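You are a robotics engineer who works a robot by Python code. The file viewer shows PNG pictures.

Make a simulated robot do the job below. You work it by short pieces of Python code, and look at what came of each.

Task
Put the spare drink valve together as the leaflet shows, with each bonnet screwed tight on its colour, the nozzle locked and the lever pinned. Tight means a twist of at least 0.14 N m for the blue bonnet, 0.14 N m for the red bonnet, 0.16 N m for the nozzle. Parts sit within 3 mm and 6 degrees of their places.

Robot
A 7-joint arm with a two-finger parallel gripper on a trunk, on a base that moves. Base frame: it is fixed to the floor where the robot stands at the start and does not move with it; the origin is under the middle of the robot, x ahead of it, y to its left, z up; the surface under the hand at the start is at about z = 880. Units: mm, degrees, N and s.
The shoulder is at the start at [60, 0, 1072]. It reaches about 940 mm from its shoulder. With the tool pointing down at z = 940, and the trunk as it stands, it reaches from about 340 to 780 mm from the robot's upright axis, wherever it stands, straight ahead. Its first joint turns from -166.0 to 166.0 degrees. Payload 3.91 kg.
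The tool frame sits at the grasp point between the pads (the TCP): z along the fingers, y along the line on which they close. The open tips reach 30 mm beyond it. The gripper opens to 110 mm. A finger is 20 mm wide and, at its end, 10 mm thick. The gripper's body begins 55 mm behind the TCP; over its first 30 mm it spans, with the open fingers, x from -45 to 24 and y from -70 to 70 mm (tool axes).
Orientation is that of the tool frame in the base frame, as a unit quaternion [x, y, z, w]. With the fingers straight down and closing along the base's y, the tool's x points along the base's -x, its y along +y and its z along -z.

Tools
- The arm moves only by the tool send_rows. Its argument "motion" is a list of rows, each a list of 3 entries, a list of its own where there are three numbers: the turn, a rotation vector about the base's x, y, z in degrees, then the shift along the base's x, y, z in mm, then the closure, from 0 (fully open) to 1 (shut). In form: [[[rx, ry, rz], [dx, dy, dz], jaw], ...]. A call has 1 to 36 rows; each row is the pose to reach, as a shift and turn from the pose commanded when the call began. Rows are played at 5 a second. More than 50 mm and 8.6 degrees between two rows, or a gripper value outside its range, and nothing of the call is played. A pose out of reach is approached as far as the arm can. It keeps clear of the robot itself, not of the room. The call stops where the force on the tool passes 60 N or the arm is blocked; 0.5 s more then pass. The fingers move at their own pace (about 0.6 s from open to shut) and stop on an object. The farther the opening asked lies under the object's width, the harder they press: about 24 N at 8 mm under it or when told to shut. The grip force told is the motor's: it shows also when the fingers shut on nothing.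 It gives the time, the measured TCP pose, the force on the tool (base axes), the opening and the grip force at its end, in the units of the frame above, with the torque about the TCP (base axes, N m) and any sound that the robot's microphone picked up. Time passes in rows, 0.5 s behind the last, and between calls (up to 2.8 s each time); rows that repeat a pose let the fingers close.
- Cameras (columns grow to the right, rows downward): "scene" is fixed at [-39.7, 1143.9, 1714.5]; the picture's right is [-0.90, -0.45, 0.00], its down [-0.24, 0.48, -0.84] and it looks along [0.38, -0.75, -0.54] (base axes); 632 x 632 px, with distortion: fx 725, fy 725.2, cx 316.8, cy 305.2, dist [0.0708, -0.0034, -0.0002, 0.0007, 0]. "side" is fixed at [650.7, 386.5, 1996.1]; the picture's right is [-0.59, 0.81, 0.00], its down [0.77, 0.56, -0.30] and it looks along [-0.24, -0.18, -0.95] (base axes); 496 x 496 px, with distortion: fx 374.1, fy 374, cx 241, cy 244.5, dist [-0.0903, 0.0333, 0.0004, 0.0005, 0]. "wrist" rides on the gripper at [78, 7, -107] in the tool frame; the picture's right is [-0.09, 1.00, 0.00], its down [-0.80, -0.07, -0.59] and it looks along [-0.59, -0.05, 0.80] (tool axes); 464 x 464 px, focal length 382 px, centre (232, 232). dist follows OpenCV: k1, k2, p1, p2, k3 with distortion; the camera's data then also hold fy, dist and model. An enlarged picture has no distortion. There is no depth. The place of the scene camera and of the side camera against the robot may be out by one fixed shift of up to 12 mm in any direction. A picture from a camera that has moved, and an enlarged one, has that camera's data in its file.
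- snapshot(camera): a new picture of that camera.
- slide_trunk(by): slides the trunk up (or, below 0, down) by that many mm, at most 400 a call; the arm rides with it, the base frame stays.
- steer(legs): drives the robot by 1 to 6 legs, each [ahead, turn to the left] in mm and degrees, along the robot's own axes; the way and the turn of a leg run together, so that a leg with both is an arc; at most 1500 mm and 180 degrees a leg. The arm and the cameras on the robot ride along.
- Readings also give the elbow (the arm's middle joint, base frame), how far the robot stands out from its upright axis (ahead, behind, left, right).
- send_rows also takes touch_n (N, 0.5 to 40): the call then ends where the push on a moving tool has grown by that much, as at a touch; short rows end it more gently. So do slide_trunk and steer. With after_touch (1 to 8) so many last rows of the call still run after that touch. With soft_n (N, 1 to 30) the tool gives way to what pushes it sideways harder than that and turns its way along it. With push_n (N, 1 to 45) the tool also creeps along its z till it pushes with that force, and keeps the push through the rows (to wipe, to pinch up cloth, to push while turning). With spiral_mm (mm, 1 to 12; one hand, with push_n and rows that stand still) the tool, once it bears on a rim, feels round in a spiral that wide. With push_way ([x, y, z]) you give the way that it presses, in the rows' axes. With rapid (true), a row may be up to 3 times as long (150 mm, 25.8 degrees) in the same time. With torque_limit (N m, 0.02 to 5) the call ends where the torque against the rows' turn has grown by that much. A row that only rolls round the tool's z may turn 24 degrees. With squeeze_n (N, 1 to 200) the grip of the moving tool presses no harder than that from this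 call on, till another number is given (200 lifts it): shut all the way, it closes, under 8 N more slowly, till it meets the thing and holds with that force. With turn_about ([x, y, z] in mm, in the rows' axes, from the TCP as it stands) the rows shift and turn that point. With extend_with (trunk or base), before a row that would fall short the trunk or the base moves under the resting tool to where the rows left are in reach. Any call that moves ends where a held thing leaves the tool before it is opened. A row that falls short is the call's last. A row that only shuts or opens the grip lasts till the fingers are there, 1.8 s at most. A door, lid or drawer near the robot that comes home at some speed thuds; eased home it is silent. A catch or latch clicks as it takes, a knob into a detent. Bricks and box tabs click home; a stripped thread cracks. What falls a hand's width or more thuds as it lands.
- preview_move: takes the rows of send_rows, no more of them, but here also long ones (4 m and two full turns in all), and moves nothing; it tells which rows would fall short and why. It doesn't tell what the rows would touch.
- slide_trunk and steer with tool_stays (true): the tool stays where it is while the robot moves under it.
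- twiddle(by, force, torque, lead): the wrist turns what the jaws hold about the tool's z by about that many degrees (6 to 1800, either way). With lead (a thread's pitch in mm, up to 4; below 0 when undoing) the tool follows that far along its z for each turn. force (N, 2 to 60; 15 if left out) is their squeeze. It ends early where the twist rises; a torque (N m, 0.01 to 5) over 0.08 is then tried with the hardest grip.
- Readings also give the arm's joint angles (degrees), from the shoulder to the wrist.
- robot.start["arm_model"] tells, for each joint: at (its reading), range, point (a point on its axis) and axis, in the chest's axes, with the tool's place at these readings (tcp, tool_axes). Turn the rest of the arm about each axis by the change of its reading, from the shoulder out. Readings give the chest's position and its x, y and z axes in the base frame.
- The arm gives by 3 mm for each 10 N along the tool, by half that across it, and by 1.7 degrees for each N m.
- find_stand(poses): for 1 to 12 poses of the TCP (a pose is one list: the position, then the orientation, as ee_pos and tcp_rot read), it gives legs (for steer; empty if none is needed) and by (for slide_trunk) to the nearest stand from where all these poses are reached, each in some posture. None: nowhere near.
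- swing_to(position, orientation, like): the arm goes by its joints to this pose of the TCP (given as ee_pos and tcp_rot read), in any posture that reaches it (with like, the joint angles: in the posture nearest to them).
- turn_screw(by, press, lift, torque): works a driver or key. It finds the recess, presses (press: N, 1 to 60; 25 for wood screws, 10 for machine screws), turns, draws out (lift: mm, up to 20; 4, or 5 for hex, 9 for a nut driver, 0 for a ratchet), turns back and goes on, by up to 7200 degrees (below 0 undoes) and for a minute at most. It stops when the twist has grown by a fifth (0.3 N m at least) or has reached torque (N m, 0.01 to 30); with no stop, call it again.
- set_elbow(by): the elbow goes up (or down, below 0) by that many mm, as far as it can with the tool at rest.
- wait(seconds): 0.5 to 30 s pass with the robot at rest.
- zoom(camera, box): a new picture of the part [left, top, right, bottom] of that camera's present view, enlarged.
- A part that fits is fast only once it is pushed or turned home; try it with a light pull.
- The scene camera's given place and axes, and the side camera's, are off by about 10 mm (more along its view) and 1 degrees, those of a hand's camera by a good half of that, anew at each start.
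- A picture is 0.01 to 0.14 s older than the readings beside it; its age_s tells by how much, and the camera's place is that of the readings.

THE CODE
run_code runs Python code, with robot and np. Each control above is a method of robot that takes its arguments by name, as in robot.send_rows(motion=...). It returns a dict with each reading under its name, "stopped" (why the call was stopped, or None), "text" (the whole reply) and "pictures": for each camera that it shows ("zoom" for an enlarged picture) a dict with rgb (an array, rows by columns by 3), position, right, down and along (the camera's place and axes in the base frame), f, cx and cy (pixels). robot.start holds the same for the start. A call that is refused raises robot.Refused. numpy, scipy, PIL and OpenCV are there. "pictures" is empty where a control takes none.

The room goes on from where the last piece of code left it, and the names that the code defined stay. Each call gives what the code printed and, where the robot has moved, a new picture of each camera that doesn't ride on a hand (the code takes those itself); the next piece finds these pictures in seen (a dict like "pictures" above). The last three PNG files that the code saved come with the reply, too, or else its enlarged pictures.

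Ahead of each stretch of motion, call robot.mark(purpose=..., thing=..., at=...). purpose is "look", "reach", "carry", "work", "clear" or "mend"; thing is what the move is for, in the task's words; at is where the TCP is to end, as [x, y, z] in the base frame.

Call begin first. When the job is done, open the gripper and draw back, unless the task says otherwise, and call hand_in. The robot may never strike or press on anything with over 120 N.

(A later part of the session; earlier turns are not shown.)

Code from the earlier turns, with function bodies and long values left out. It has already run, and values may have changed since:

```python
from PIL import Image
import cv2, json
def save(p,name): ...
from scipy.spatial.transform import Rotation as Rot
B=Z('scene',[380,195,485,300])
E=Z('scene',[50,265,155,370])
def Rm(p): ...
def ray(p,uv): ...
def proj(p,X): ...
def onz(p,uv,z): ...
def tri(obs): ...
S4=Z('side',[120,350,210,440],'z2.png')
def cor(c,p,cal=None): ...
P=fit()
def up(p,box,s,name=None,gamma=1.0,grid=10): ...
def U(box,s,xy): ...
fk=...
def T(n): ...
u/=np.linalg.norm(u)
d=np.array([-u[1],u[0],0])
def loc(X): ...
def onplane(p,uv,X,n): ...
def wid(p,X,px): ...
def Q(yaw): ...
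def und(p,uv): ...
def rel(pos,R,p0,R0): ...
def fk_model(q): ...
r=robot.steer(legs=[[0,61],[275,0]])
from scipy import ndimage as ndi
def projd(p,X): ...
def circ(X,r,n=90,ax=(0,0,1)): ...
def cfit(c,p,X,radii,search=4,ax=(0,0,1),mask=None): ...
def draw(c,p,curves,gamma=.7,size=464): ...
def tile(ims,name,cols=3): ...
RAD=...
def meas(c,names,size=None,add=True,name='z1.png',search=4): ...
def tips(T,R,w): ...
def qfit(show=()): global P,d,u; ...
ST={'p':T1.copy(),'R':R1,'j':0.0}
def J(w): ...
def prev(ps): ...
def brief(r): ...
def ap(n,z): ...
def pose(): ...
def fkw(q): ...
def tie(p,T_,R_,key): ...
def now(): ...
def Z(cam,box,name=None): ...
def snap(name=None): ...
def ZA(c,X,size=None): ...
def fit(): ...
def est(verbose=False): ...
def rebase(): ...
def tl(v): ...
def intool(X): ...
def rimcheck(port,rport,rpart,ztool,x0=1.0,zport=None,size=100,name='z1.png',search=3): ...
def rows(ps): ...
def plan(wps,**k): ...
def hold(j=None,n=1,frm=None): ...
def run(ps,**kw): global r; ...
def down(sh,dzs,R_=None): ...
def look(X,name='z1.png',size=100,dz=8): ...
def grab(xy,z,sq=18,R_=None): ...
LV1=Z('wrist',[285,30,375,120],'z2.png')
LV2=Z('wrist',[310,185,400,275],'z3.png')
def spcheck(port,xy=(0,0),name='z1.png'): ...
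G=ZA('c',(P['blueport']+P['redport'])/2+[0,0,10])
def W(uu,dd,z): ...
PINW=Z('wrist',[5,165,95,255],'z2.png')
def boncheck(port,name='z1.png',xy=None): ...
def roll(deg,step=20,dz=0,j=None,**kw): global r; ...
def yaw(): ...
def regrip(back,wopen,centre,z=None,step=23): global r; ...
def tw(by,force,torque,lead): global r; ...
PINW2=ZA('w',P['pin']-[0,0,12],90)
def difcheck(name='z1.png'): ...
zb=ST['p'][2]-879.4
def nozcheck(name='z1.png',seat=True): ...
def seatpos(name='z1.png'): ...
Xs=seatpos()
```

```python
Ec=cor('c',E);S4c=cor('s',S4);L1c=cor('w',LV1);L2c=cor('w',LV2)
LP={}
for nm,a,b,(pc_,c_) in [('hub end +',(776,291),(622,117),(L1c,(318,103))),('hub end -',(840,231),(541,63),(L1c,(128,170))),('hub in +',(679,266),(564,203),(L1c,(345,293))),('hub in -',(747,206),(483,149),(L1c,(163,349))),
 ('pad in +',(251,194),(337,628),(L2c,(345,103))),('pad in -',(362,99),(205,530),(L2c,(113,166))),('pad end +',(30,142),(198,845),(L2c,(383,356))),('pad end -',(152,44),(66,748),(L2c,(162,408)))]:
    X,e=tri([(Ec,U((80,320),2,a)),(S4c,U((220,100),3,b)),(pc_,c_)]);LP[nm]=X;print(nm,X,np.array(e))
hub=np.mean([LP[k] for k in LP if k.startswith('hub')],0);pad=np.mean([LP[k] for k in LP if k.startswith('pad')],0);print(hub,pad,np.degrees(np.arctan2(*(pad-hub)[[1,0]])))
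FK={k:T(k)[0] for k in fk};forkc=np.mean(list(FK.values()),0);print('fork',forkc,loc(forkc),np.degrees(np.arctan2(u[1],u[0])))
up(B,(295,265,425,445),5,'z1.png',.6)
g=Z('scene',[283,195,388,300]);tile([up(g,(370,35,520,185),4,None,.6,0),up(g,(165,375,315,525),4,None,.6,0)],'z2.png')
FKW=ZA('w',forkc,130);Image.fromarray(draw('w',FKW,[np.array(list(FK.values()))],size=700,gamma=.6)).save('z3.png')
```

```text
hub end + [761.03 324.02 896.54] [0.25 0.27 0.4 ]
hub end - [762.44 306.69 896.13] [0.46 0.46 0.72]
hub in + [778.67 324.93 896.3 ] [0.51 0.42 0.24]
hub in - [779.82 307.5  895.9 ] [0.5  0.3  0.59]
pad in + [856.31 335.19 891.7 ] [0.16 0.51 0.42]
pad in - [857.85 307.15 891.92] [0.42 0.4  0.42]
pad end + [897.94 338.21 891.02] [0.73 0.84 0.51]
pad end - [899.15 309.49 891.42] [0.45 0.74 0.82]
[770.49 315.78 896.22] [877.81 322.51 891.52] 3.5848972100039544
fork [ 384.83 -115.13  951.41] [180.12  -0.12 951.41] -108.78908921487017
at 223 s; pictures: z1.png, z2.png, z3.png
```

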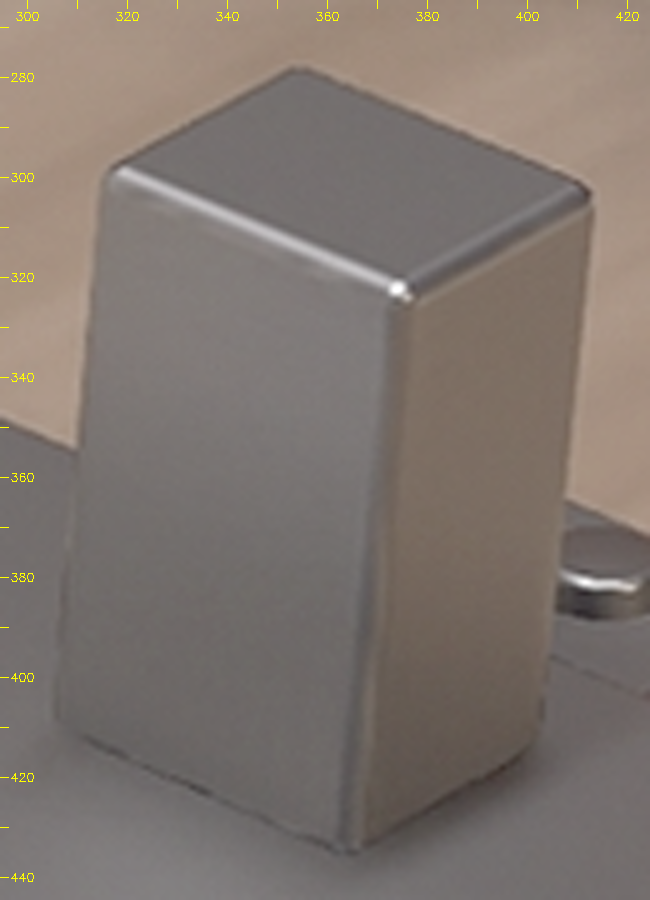

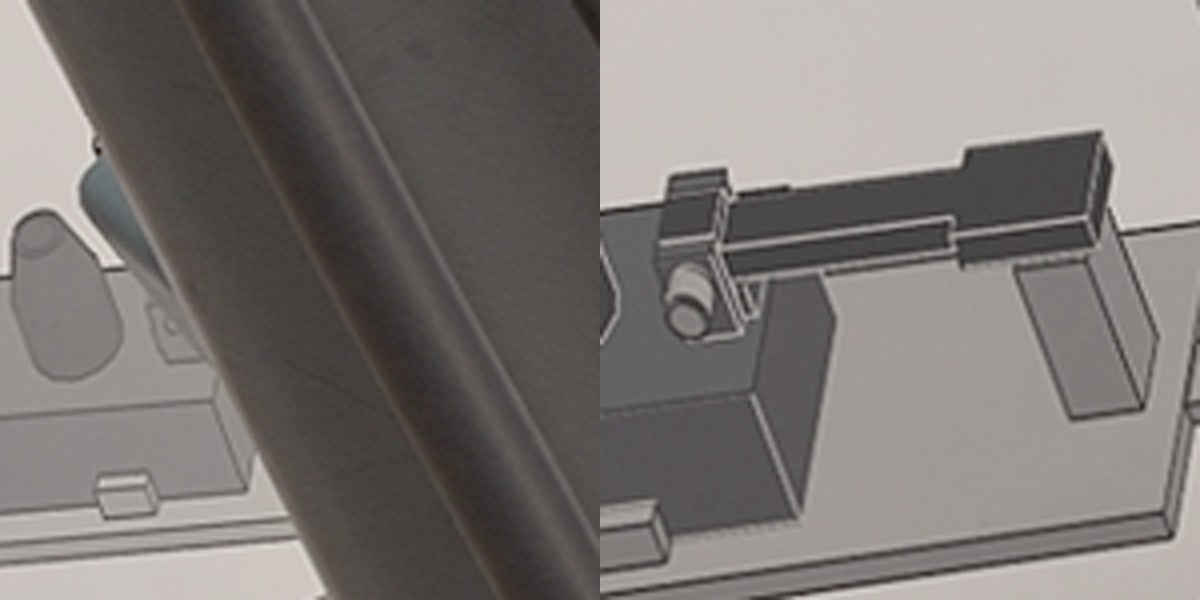

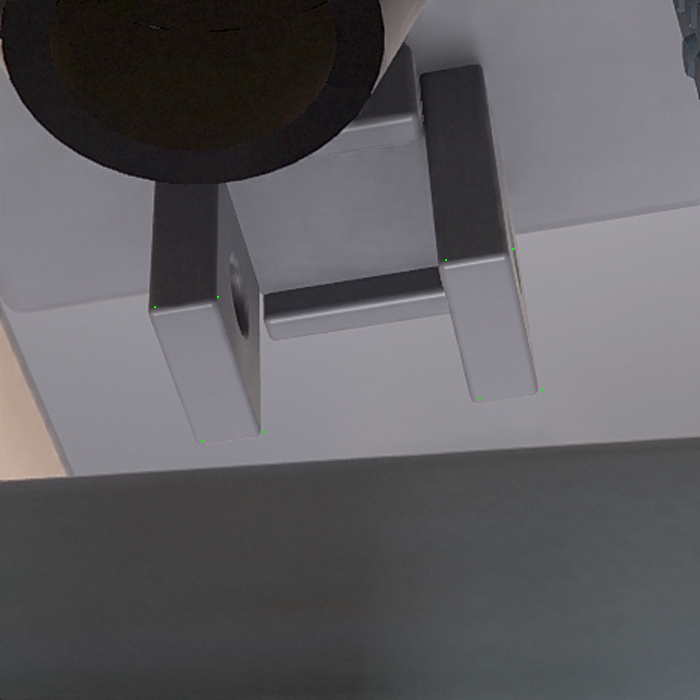

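```python
Bc=cor('c',B);X=onz(Bc,(365,436),885.7);print(loc(X),loc(onplane(Bc,(376,321),X,u)))
lv=np.array([np.cos(np.radians(3.6)),np.sin(np.radians(3.6)),0]);gp=hub+40*lv
robot.mark(purpose="reach",thing="lever",at=[gp[0],gp[1],912])
ps=plan([(ST['p']+[0,0,72],Q(-114),None),([480,175,1035],Q(-50),J(36)),([600,300,1015],Q(-15),None),([gp[0],gp[1],985],Q(3.6),None),([gp[0],gp[1],940],None,None)],blend=30)
print(len(ps),prev(ps));run(ps)
w=snap();Image.fromarray(draw('w',w,[np.array(list(LP.values()))],size=928,gamma=.6)).save('z1.png')
H1=ZA('w',hub,100);Image.fromarray(draw('w',H1,[np.array(list(LP.values()))],size=464,gamma=.5)).save('z2.png')
save(ZA('s',P['seat']),'z3.png')
```

```text
[282.93 -12.35 885.7 ] [282.93 -12.05 932.87]
24 every row is in reach
t 228.1 pos [811.0, 318.8, 940.7] cmd [810.41 318.3  940.  ] roterr [0.   0.   0.07] F [0.1, 0.0, -0.6] M [0.01, 0.0, 0.01] w 38.2 g 0.1 q [36.6, 55.4, -37.7, 69.9, 33.6, 65.4, -20.5] stopped None
    joints allow a turn about the tool's z of: [210.0, -200.0]
est [811.78 318.14 941.13]
at 228 s; pictures: scene, side, z1.png, z2.png, z3.png
```

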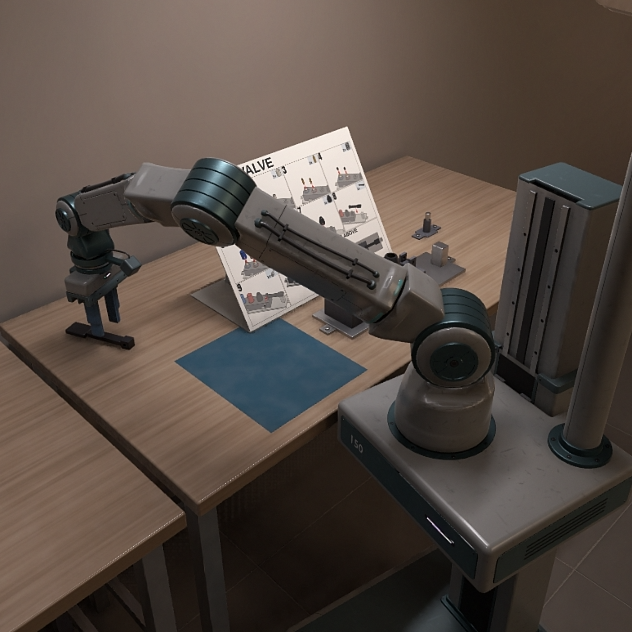

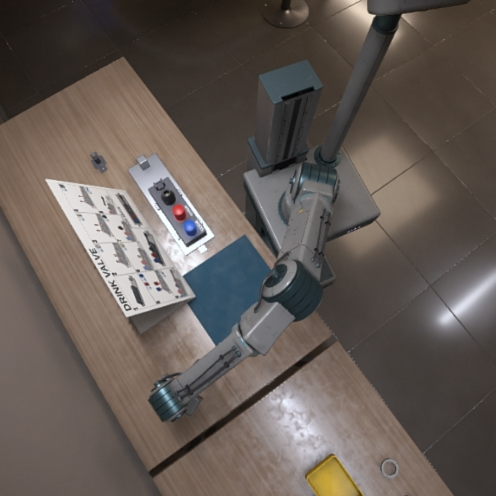

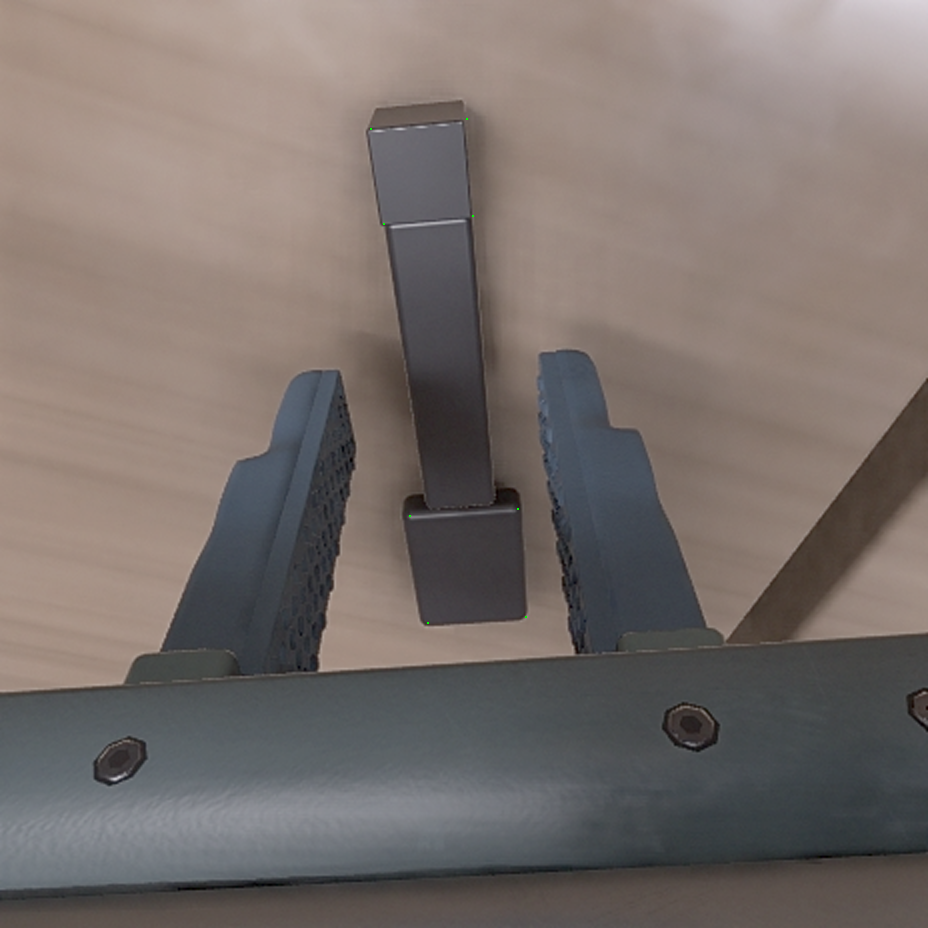

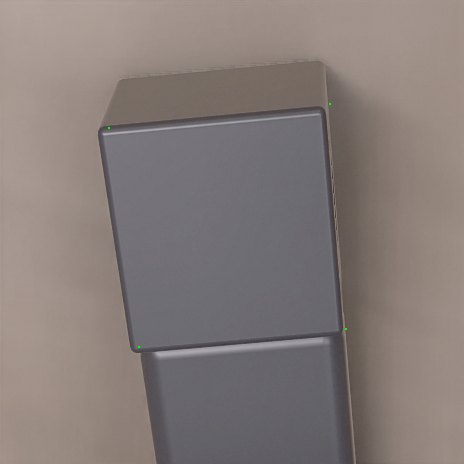

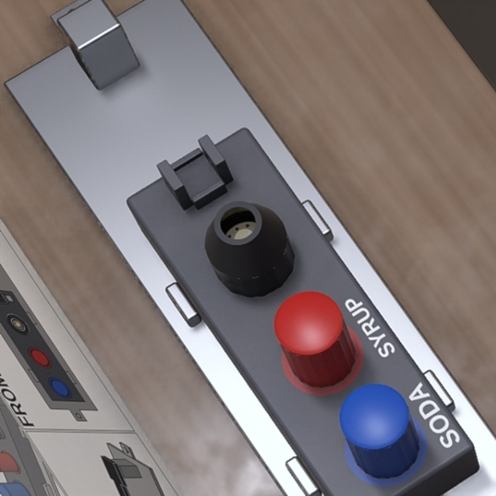

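```python
grab([gp[0],gp[1]-.3],912.7,sq=200)
zb=ST['p'][2]-879.4;print('bottom in tool z',zb,'hub in tool',intool(hub))
assert 14<r['gripper_width']<20
hx=intool(hub)[0];YL=-108.8
fp=forkc+u*hx
robot.mark(purpose="carry",thing="lever",at=[fp[0],fp[1],967])
ps=plan([(ST['p']+[-8,0,70],None,None),([580,305,1020],Q(-25),None),([470,175,1030],Q(-62),None),([fp[0],fp[1],1030],Q(YL),None),([fp[0],fp[1],zb+959],None,None)],blend=28)
print(len(ps),prev(ps));run(ps)
def hubpts(hx,hy=0,z=None):
    return np.array([tl([hx+a*8.9,hy+b*8.9,zz]) for a in(-1,1) for b in(-1,1) for zz in ((zb-17.8,zb) if z is None else z)])
def levcheck(hx,hy=0,name='z1.png'):
    global H2,G
    cv=[hubpts(hx,hy),np.array(list(FK.values()))+[0,0,.6]]
    H2=ZA('w',forkc,120);G=ZA('c',forkc);G_=ZA('s',forkc)
    Image.fromarray(draw('w',H2,cv,size=928,gamma=.5)).save(name)
    tile([draw('c',G,cv,size=632*3,gamma=.5)[668:1228,668:1228],draw('s',G_,cv,size=496*3,gamma=.5)[464:1024,464:1024]],'z2.png')
levcheck(hx)
```

```text
t 229.7 pos [809.9, 318.7, 912.9] cmd [810.41 318.   912.7 ] roterr [0.   0.   0.07] F [-0.2, 0.8, -0.6] M [-0.01, 0.0, 0.01] w 17.1 g 23.9 q [36.8, 57.1, -36.5, 71.4, 34.4, 62.2, -21.2] stopped None
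    mean force: [0.19, 0.05, -0.11]
    joints allow a turn about the tool's z of: [210.0, -200.0]
est [809.6  319.14 912.65]
bottom in tool z 33.24894227128493 hub in tool [39.25 -0.76 16.43]
23 every row is in reach
t 234.6 pos [370.7, -154.6, 991.9] cmd [ 372.18 -152.29  992.25] roterr [-0.19 -0.13 -0.16] F [0.5, 0.0, 0.0] M [0.01, 0.01, 0.0] w 17.1 g 23.9 q [80.8, 40.3, -61.6, 106.2, 41.5, 59.4, 8.3] stopped None
    joints allow a turn about the tool's z of: [180.0, -230.0]
est [ 370.05 -153.92  992.48]
at 235 s; pictures: scene, side, z1.png, z2.png
```

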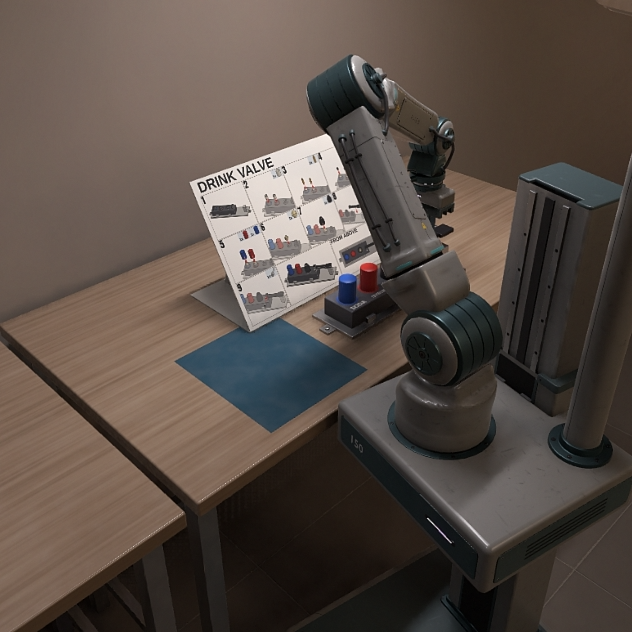

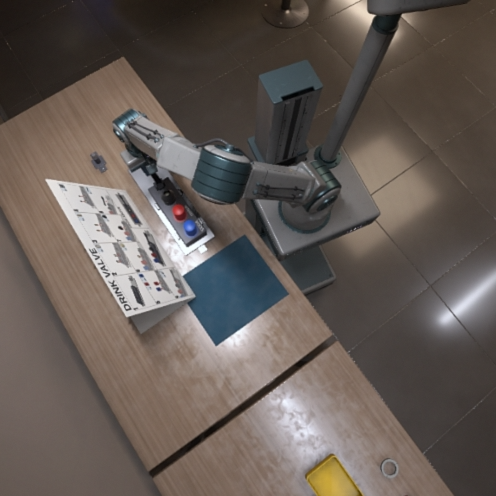

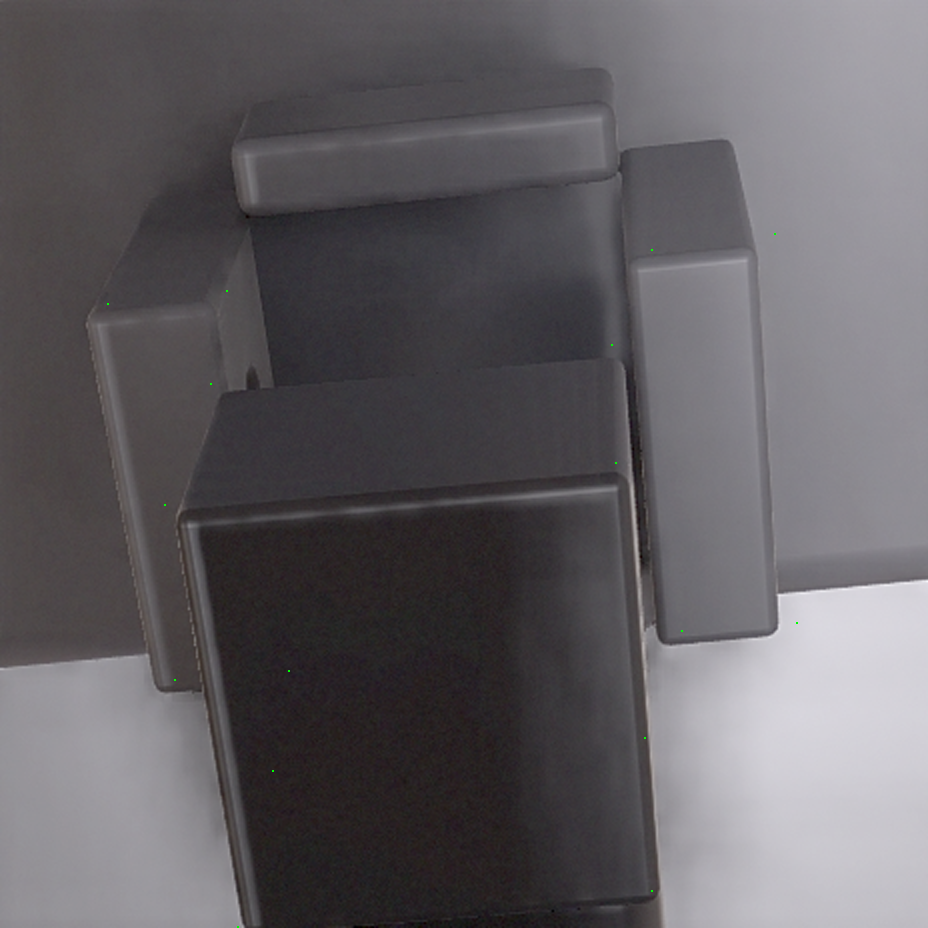

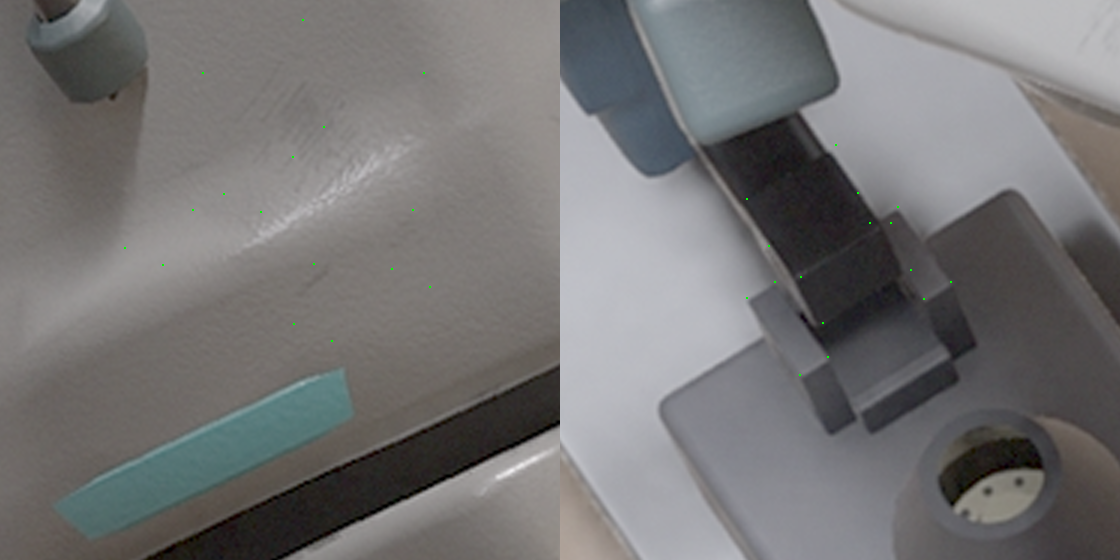

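```python
def floc(X): return np.array([(X-forkc)@u,(X-forkc)@d,X[2]])
pc=cor('w',H2)
for uv in [(86,318),(215,304),(158,693),(629,262),(757,248),(660,646),(779,634)]: print('fork',floc(onz(pc,np.array(uv)/2,951.9)))
for uv in [(177,519),(631,471),(660,901)]: X=onz(pc,np.array(uv)/2,ST['p'][2]-zb+17.5);print('hub top',floc(X),intool(X))
for uv in [(222,393),(624,357)]: X=onz(pc,np.array(uv)/2,ST['p'][2]-zb+.3);print('hub bot',floc(X),intool(X))
for uv in [(245,217),(617,178)]: print('wall',floc(onz(pc,np.array(uv)/2,936.3)))
w=snap();Image.fromarray(draw('w',w,[np.array([tl([hx-x,y,zb-12]) for x in (87,129) for y in (-15,15)]),np.array([W(a,b,933.7) for a in (281,302) for b in(-13,13)])],size=928,gamma=.6)).save('z1.png')
```

```text
fork [ -8.22 -16.42 951.9 ]
fork [ -8.27 -10.42 951.9 ]
fork [  9.43 -16.29 951.9 ]
fork [ -8.3    8.63 951.9 ]
fork [ -8.35  14.47 951.9 ]
fork [  9.43   8.63 951.9 ]
fork [  9.39  14.48 951.9 ]
hub top [ -6.03  -9.9  976.73] [47.51 -8.53 15.65]
hub top [ -6.19   8.12 976.73] [47.7   9.49 15.7 ]
hub top [ 11.81   7.82 976.73] [29.7   9.22 15.73]
hub bot [ -6.28  -9.71 959.53] [47.79 -8.39 32.85]
hub bot [ -6.13   8.1  959.53] [47.68  9.41 32.9 ]
wall [ -8.71 -10.35 936.3 ]
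wall [ -8.77   8.33 936.3 ]
at 235 s; pictures: z1.png
```

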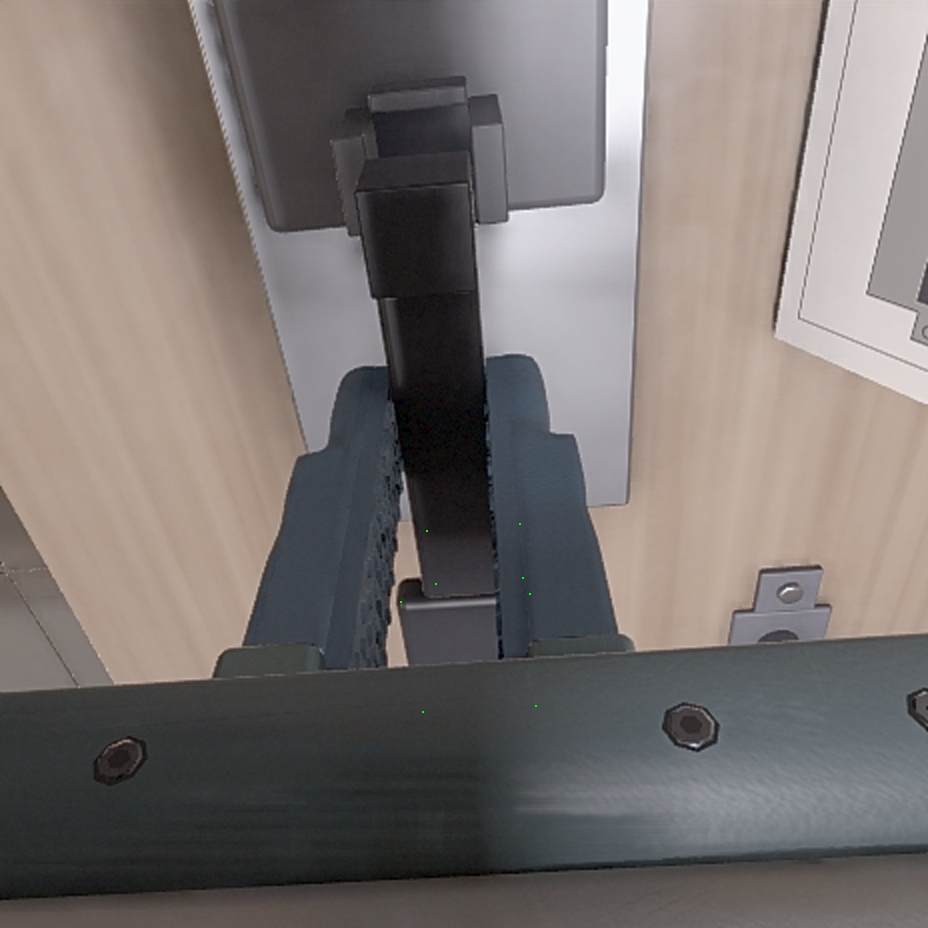

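```python
def segfit(c,p,segs,basis,search=2.5):
    pc=cor(c,p);g=np.sqrt(p['rgb'].astype(float).mean(2)+4)
    Gx,Gy=[ndi.gaussian_filter(g,1.6,order=o).astype(np.float32) for o in ((0,1),(1,0))]
    Xs=np.concatenate([np.linspace(a,b,14) for a,b in segs]);Ts=np.concatenate([np.tile((b-a)/np.linalg.norm(b-a),(14,1)) for a,b in segs])
    t=proj(pc,Xs+Ts)-proj(pc,Xs);t/=np.linalg.norm(t,axis=1)[:,None];basis=np.array(basis)
    def sc(v):
        m=(proj(pc,Xs+v@basis)-.5).astype(np.float32)[None]
        gx,gy=[cv2.remap(H,m[...,0],m[...,1],cv2.INTER_LINEAR)[0] for H in (Gx,Gy)]
        return np.sqrt(abs(gx*t[:,1]-gy*t[:,0])).mean()
    gr=np.arange(-search,search+.01,.1);return np.array(max(([a,b] for a in gr for b in gr),key=lambda v:sc(np.array(v))))
def FW(a,b,z): X=forkc+u*a+d*b;X[2]=z;return X
fsegs=[(FW(-8,s*15.4,951.6),FW(8,s*15.4,951.6)) for s in(-1,1)]+[(FW(-8.85,s*10,951.7),FW(-8.85,s*15,951.7)) for s in(-1,1)]+[(FW(8.85,10,951.7),FW(8.85,15,951.7)),(FW(-9.3,-8,936.3),FW(-9.3,8,936.3))]
def levcheck(name='z1.png'):
    H2=ZA('w',forkc,120);v=segfit('w',H2,fsegs,[u,d]);hb=floc(tl([38.7,.4,zb]));print('fork',v,'hub',hb,'shift u,d',v-hb[:2])
    cv=[hubpts(38.7,.4)]+[np.linspace(a,b,5)+v@[u,d] for a,b in fsegs]
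    tile([draw('w',H2,cv,size=640,gamma=.5),draw('s',ZA('s',forkc),[],size=496*3,gamma=.5)[424:1064,424:1064]],name);return (v-hb[:2])@np.array([u,d])
levcheck('/tmp/a.jpg')
Rn=Rot.from_euler('z',.65,degrees=True)*ST['Rc'];s_=-2.3*u+.5*d
run([(ST['p']+s_*.6+[0,0,-2],Rn,1.0),(ST['p']+s_+[0,0,-4.3],Rn,1.0)])
sh=levcheck()
```

```text
fork [ 0.7 -1. ] hub [  2.83  -0.93 959.17] shift u,d [-2.13 -0.07]
t 235.3 pos [369.6, -151.4, 988.8] cmd [ 371.26 -151.9   988.18] roterr [-0.28 -0.2   0.01] F [0.0, 0.3, -1.0] M [0.01, 0.0, -0.02] w 17.1 g 23.8 q [80.7, 40.3, -61.1, 106.8, 41.7, 58.6, 7.5] stopped None
    joints allow a turn about the tool's z of: [180.0, -230.0]
est [ 370.66 -151.82  988.46]
fork [ 1.4 -1.1] hub [  0.66  -1.54 955.14] shift u,d [0.74 0.44]
at 235 s; pictures: scene, side, z1.png
```

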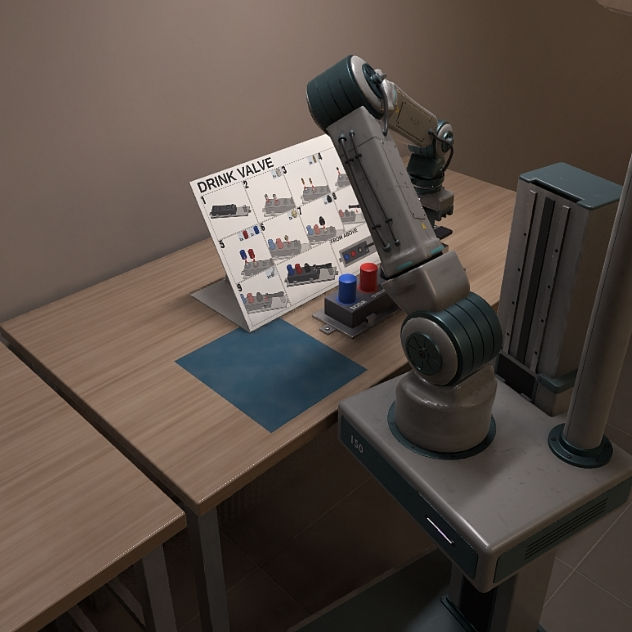

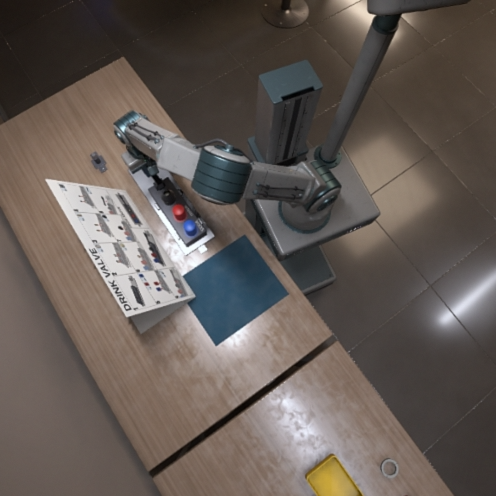

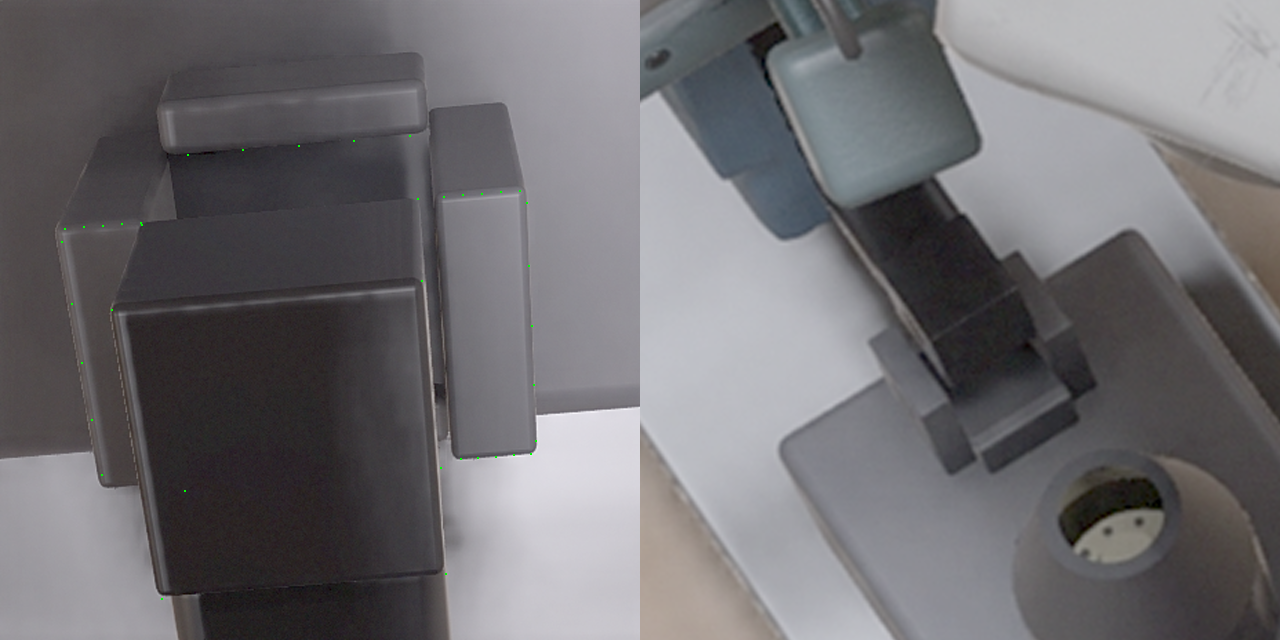

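```python
run(down(.5*u+.45*d,[1,2.5,4,6,9,12,15,16]),touch_n=5)
sh=levcheck()
```

```text
t 237.2 pos [372.2, -152.9, 971.8] cmd [ 370.93 -152.44  972.46] roterr [-0.19 -0.13  0.08] F [-1.6, 0.8, 0.9] M [0.08, 0.05, 0.08] w 17.1 g 24.0 q [81.7, 41.6, -59.5, 107.2, 43.0, 57.0, 6.6] stopped None
    joints allow a turn about the tool's z of: [180.0, -230.0]
est [ 372.53 -152.45  972.13]
fork [ 1.1 -0.3] hub [  0.64   0.27 938.82] shift u,d [ 0.46 -0.57]
at 237 s; pictures: scene, side, z1.png
```

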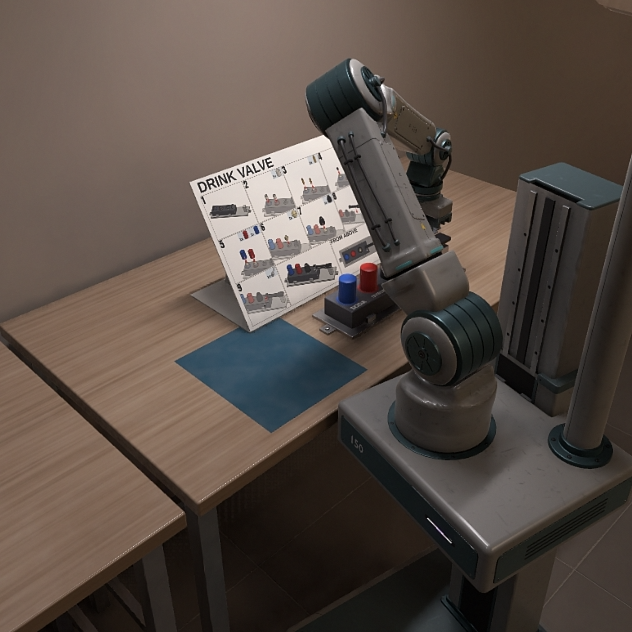

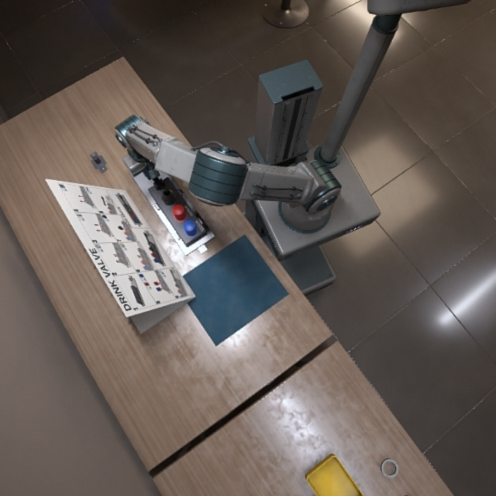

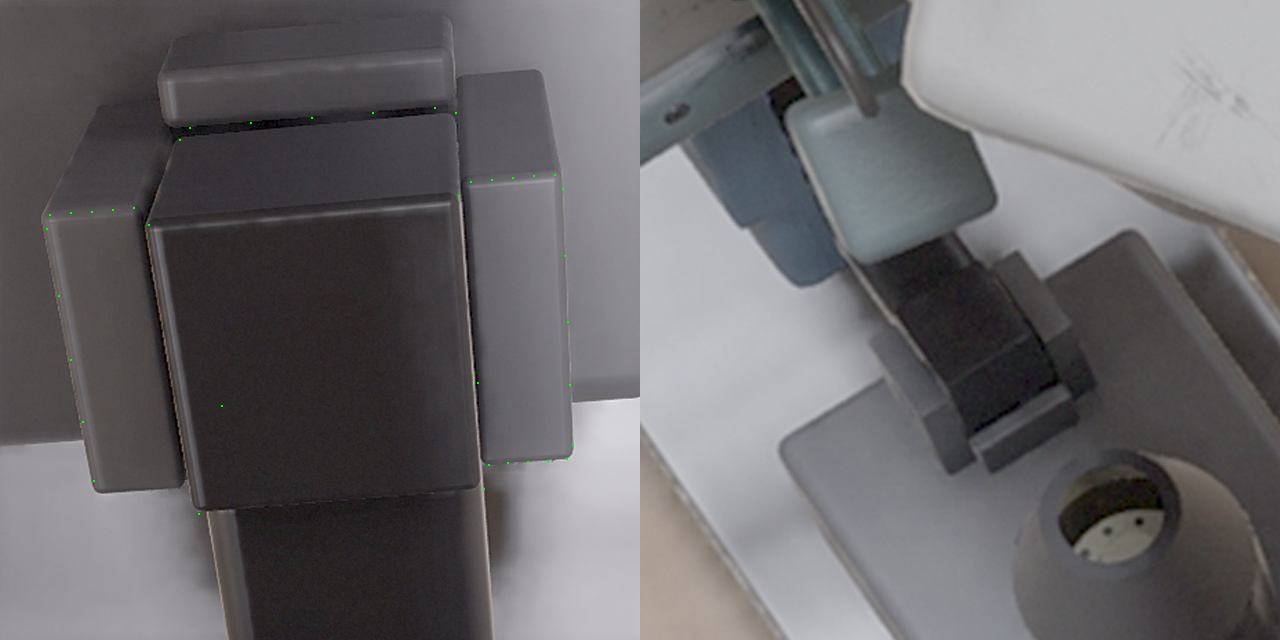

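```python
run(down(.35*u-.6*d,[1,2.3,3.6,5,6,6,6]),touch_n=6)
sh=levcheck()
```

```text
t 238.7 pos [372.6, -151.2, 970.0] cmd [ 371.85 -152.59  966.13] roterr [ 0.2  -0.28  0.08] F [-1.0, 0.3, -0.7] M [0.02, -0.01, 0.02] w 17.1 g 23.5 q [82.1, 41.7, -59.2, 107.3, 43.4, 56.9, 6.4] stopped stopped in row 5: the force on the tool changed by as much as was asked; the commanded pose now lies on the row's line, as far along as the tool got
    joints allow a turn about the tool's z of: [180.0, -230.0]
    stopped in row 5: the force on the tool changed by as much as was asked; the commanded pose now lies on the row's line, as far along as the tool got
est [ 371.86 -151.63  970.11]
fork [ 0.8 -1.4] hub [ -0.08  -0.44 936.98] shift u,d [ 0.88 -0.96]
at 239 s; pictures: scene, side, z1.png
```

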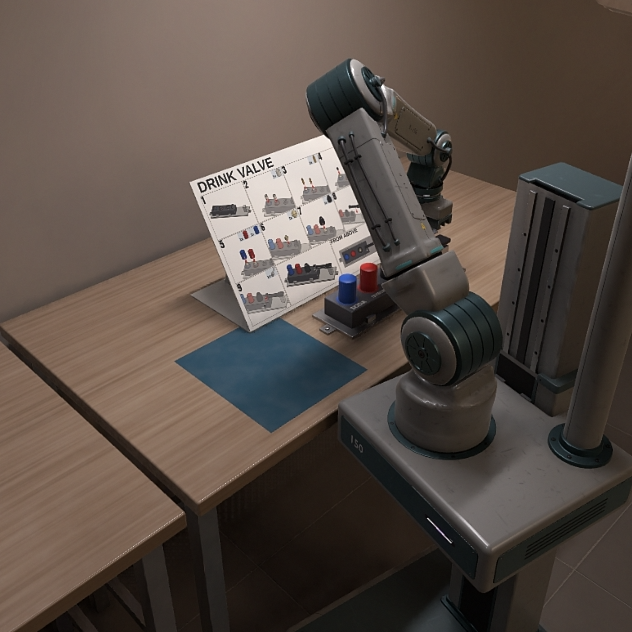

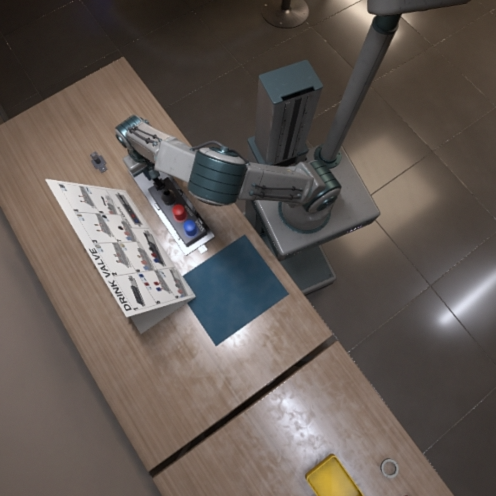

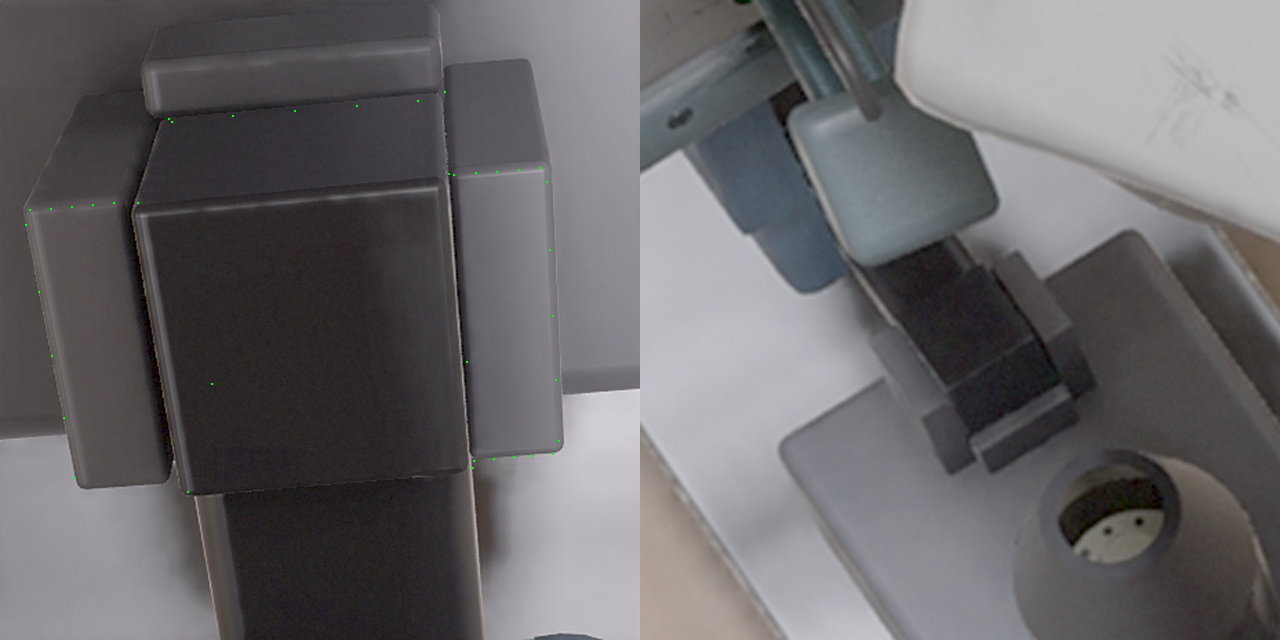

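```python
run(down(1.0*u-.3*d,[0,.6,1.6,2.8,3.8,4.2,4.2,4.2]),touch_n=6)
sh=levcheck()
```

```text
t 240.4 pos [371.9, -152.4, 967.1] cmd [ 371.25 -152.48  965.91] roterr [-0.25 -0.04 -0.08] F [-0.4, 4.1, 3.7] M [-0.16, 0.16, -0.09] w 17.1 g 23.9 q [82.2, 42.0, -59.0, 107.4, 43.6, 56.4, 6.4] stopped None
    mean force: [0.76, 3.22, 4.31]
    joints allow a turn about the tool's z of: [180.0, -230.0]
est [ 371.7  -153.18  967.72]
fork [ 1.1 -0.2] hub [  1.63  -0.04 934.37] shift u,d [-0.53 -0.16]
at 240 s; pictures: scene, side, z1.png
```

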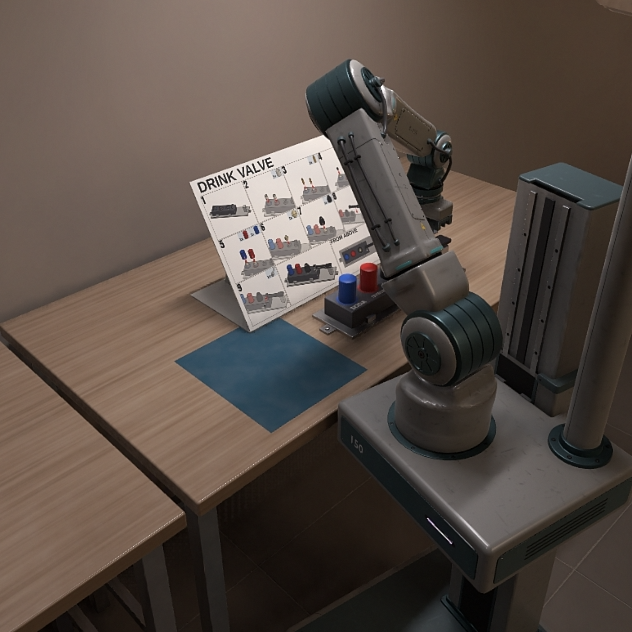

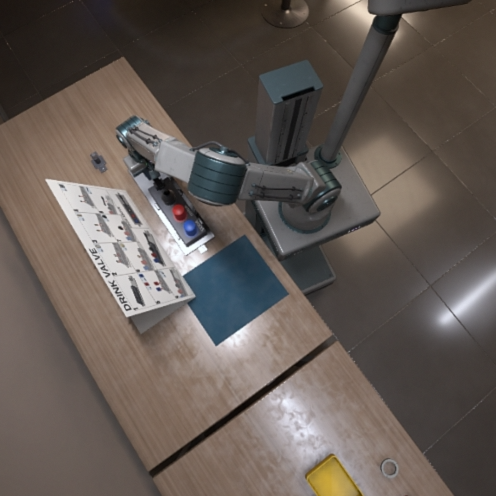

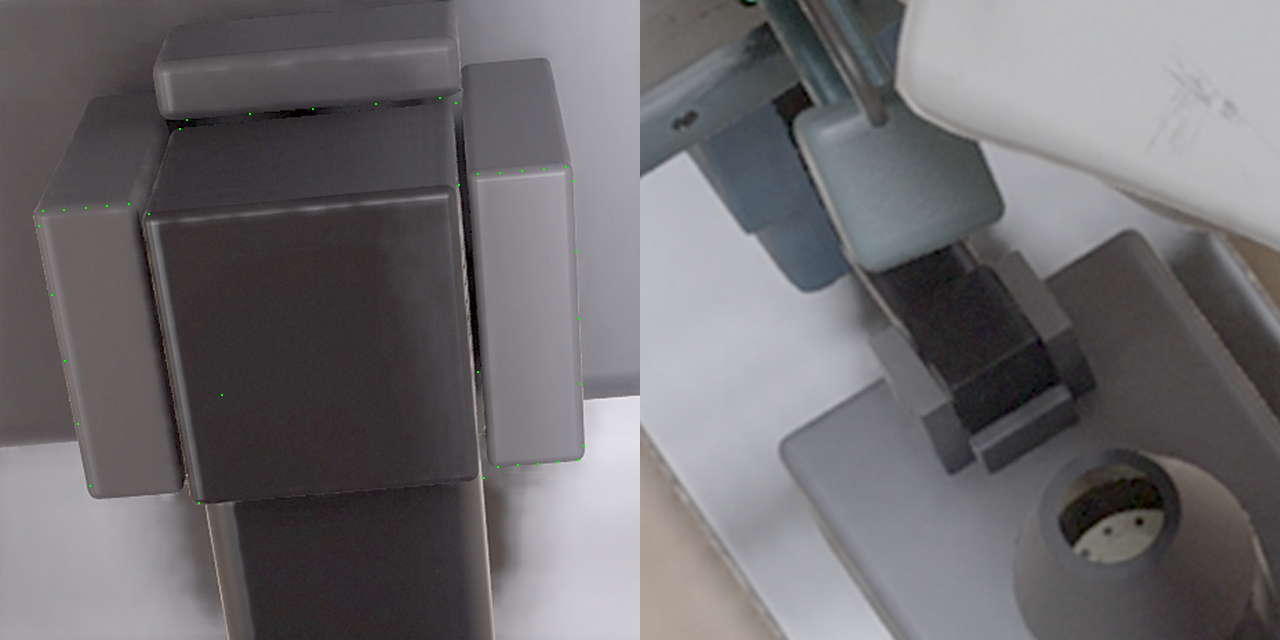

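```python
res_={}
for nm,z,rad,msk in [('top',930,5.45,None),('shoulder',917.5,6.55,'up'),('tube',911.5,8.9,'up')]:
    ob=[]
    for p in (PINW,PINW2):
        X0=ap('pin',z);c0=proj(cor('w',p),X0);dn=proj(cor('w',p),X0-[0,0,5])-c0
        X,rr,uv=cfit('w',p,X0,[rad],2,mask=(lambda q:(q-c0)@dn>0) if msk else None);ob.append((cor('w',p),uv));print(nm,X,rr);res_[nm,id(p)]=(X,rr[0])
    print('  tri',tri(ob))
tile([draw('w',p,[circ(*res_[nm,id(p)],30) for nm in ('top','shoulder','tube')]) for p in (PINW,PINW2)]+[draw('c',B,[circ(ap('pin',z),q,24) for z,q in ((929.7,5.45),(917.5,6.55),(911.5,8.9),(882.5,8.9))],size=632*3)[250:714,620:1084]],'z1.png')
TH=35
def Rpick(h): return Q(h-180)*Rot.from_euler('y',90-TH,degrees=True)
Rins=Q(-18.8)*Rot.from_euler('y',-TH,degrees=True)
a_t=np.array([-np.cos(np.radians(TH)),0,np.sin(np.radians(TH))])
print(Rpick(0).as_matrix().T,Rpick(0).apply(a_t),Rins.apply(a_t),d)
```

```text
top [ 426.18 -364.85  930.  ] [5.54]
top [ 426.76 -364.4   930.  ] [5.53]
  tri (array([ 426.45, -364.18,  930.59]), [0.10699589998497372, 0.10699589998500994])
shoulder [ 426.09 -365.07  917.5 ] [6.51]
shoulder [ 426.93 -364.57  917.5 ] [6.56]
  tri (array([ 426.46, -364.21,  918.39]), [0.10225554182945203, 0.10225554182939059])
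tube [ 426.07 -365.1   911.5 ] [9.]
tube [ 426.96 -364.57  911.5 ] [9.05]
  tri (array([ 426.47, -364.19,  912.48]), [0.10532437438018896, 0.10532437438022021])
[[ 0.57  0.    0.82]
 [ 0.   -1.   -0.  ]
 [ 0.82  0.   -0.57]] [-0. -0. -1.] [ 0.95 -0.32 -0.  ] [ 0.95 -0.32  0.  ]
at 240 s; pictures: z1.png
```

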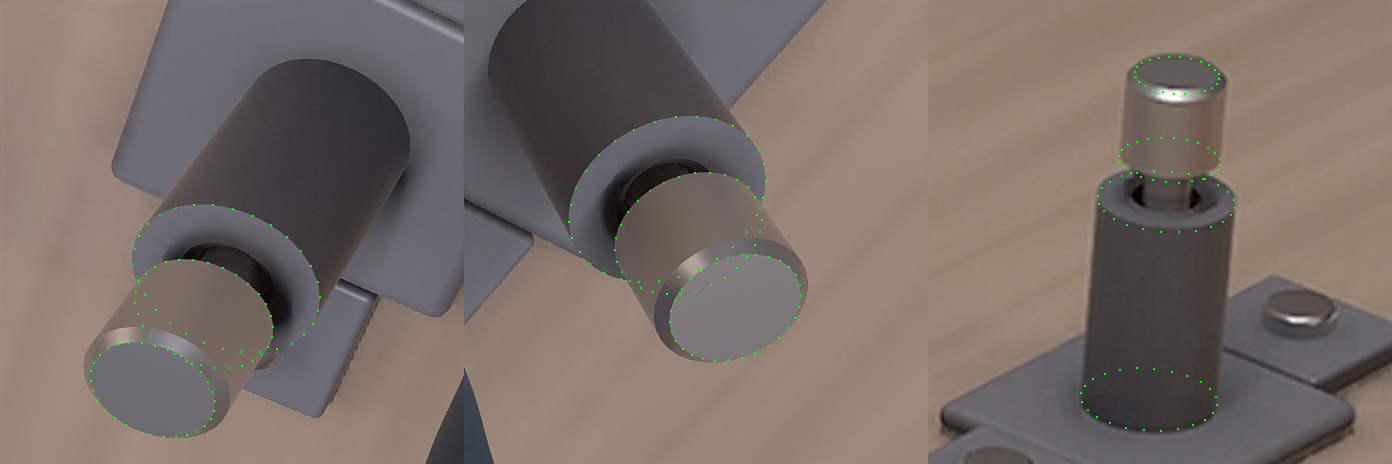

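```python
robot.mark(purpose="clear",thing="lever",at=list(ST['p']))
s_=-.85*u+.3*d+[0,0,.8]
run([(ST['p']+s_,ST['Rc'],1.0),(ST['p']+s_,ST['Rc'],J(32))])
levcheck()
SHT=np.array([-11.55,0,29.55]);pinsh=np.array([426.5,-364.2,918.3])
Rp=Rpick(5);Tp=pinsh-Rp.apply(SHT);print(Tp)
pre=Tp-Rp.apply([0,0,14])+[0,0,14]
robot.mark(purpose="reach",thing="pin",at=list(Tp))
ps=plan([(ST['p']+[0,0,55],None,None),(pre-Rp.apply([0,0,25])+[0,0,25],Rp,None),(pre,None,None)],blend=25)
t_=prev(ps);print(len(ps),t_)
if t_.startswith('every'):
    run(ps);print(r['elbow'])
    PW=ZA('w',pinsh,110);Image.fromarray(draw('w',PW,[circ(pinsh+[0,0,12.2],5.53,24),circ(pinsh-[0,0,5.9],9,24)],size=640)).save('z2.png')
```

```text
t 241.1 pos [371.3, -151.6, 966.7] cmd [ 372.26 -152.47  968.52] roterr [-0.35 -0.11  0.42] F [0.3, 0.1, -0.5] M [-0.01, 0.01, 0.02] w 32.0 g 0.1 q [82.1, 41.8, -58.9, 107.8, 43.5, 56.1, 5.9] stopped None
    joints allow a turn about the tool's z of: [180.0, -230.0]
est [ 370.69 -151.59  966.45]
fork [ 0.2 -1.2] hub [  0.48  -1.82 933.06] shift u,d [-0.28  0.62]
[ 408.99 -365.73  944.71]
16 every row is in reach
t 244.8 pos [399.6, -367.4, 965.3] cmd [ 397.56 -366.73  966.74] roterr [-0.23 -0.09 -0.08] F [-0.2, 0.5, 0.1] M [-0.02, -0.02, 0.0] w 32.0 g 0.2 q [127.5, 65.9, -37.3, 58.9, 88.5, 89.7, 59.8] stopped None
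    joints allow a turn about the tool's z of: [110.0, -230.0]
est [ 398.58 -367.03  966.2 ]
[282.7, -54.4, 1200.5]
at 245 s; pictures: scene, side, z1.png, z2.png
```

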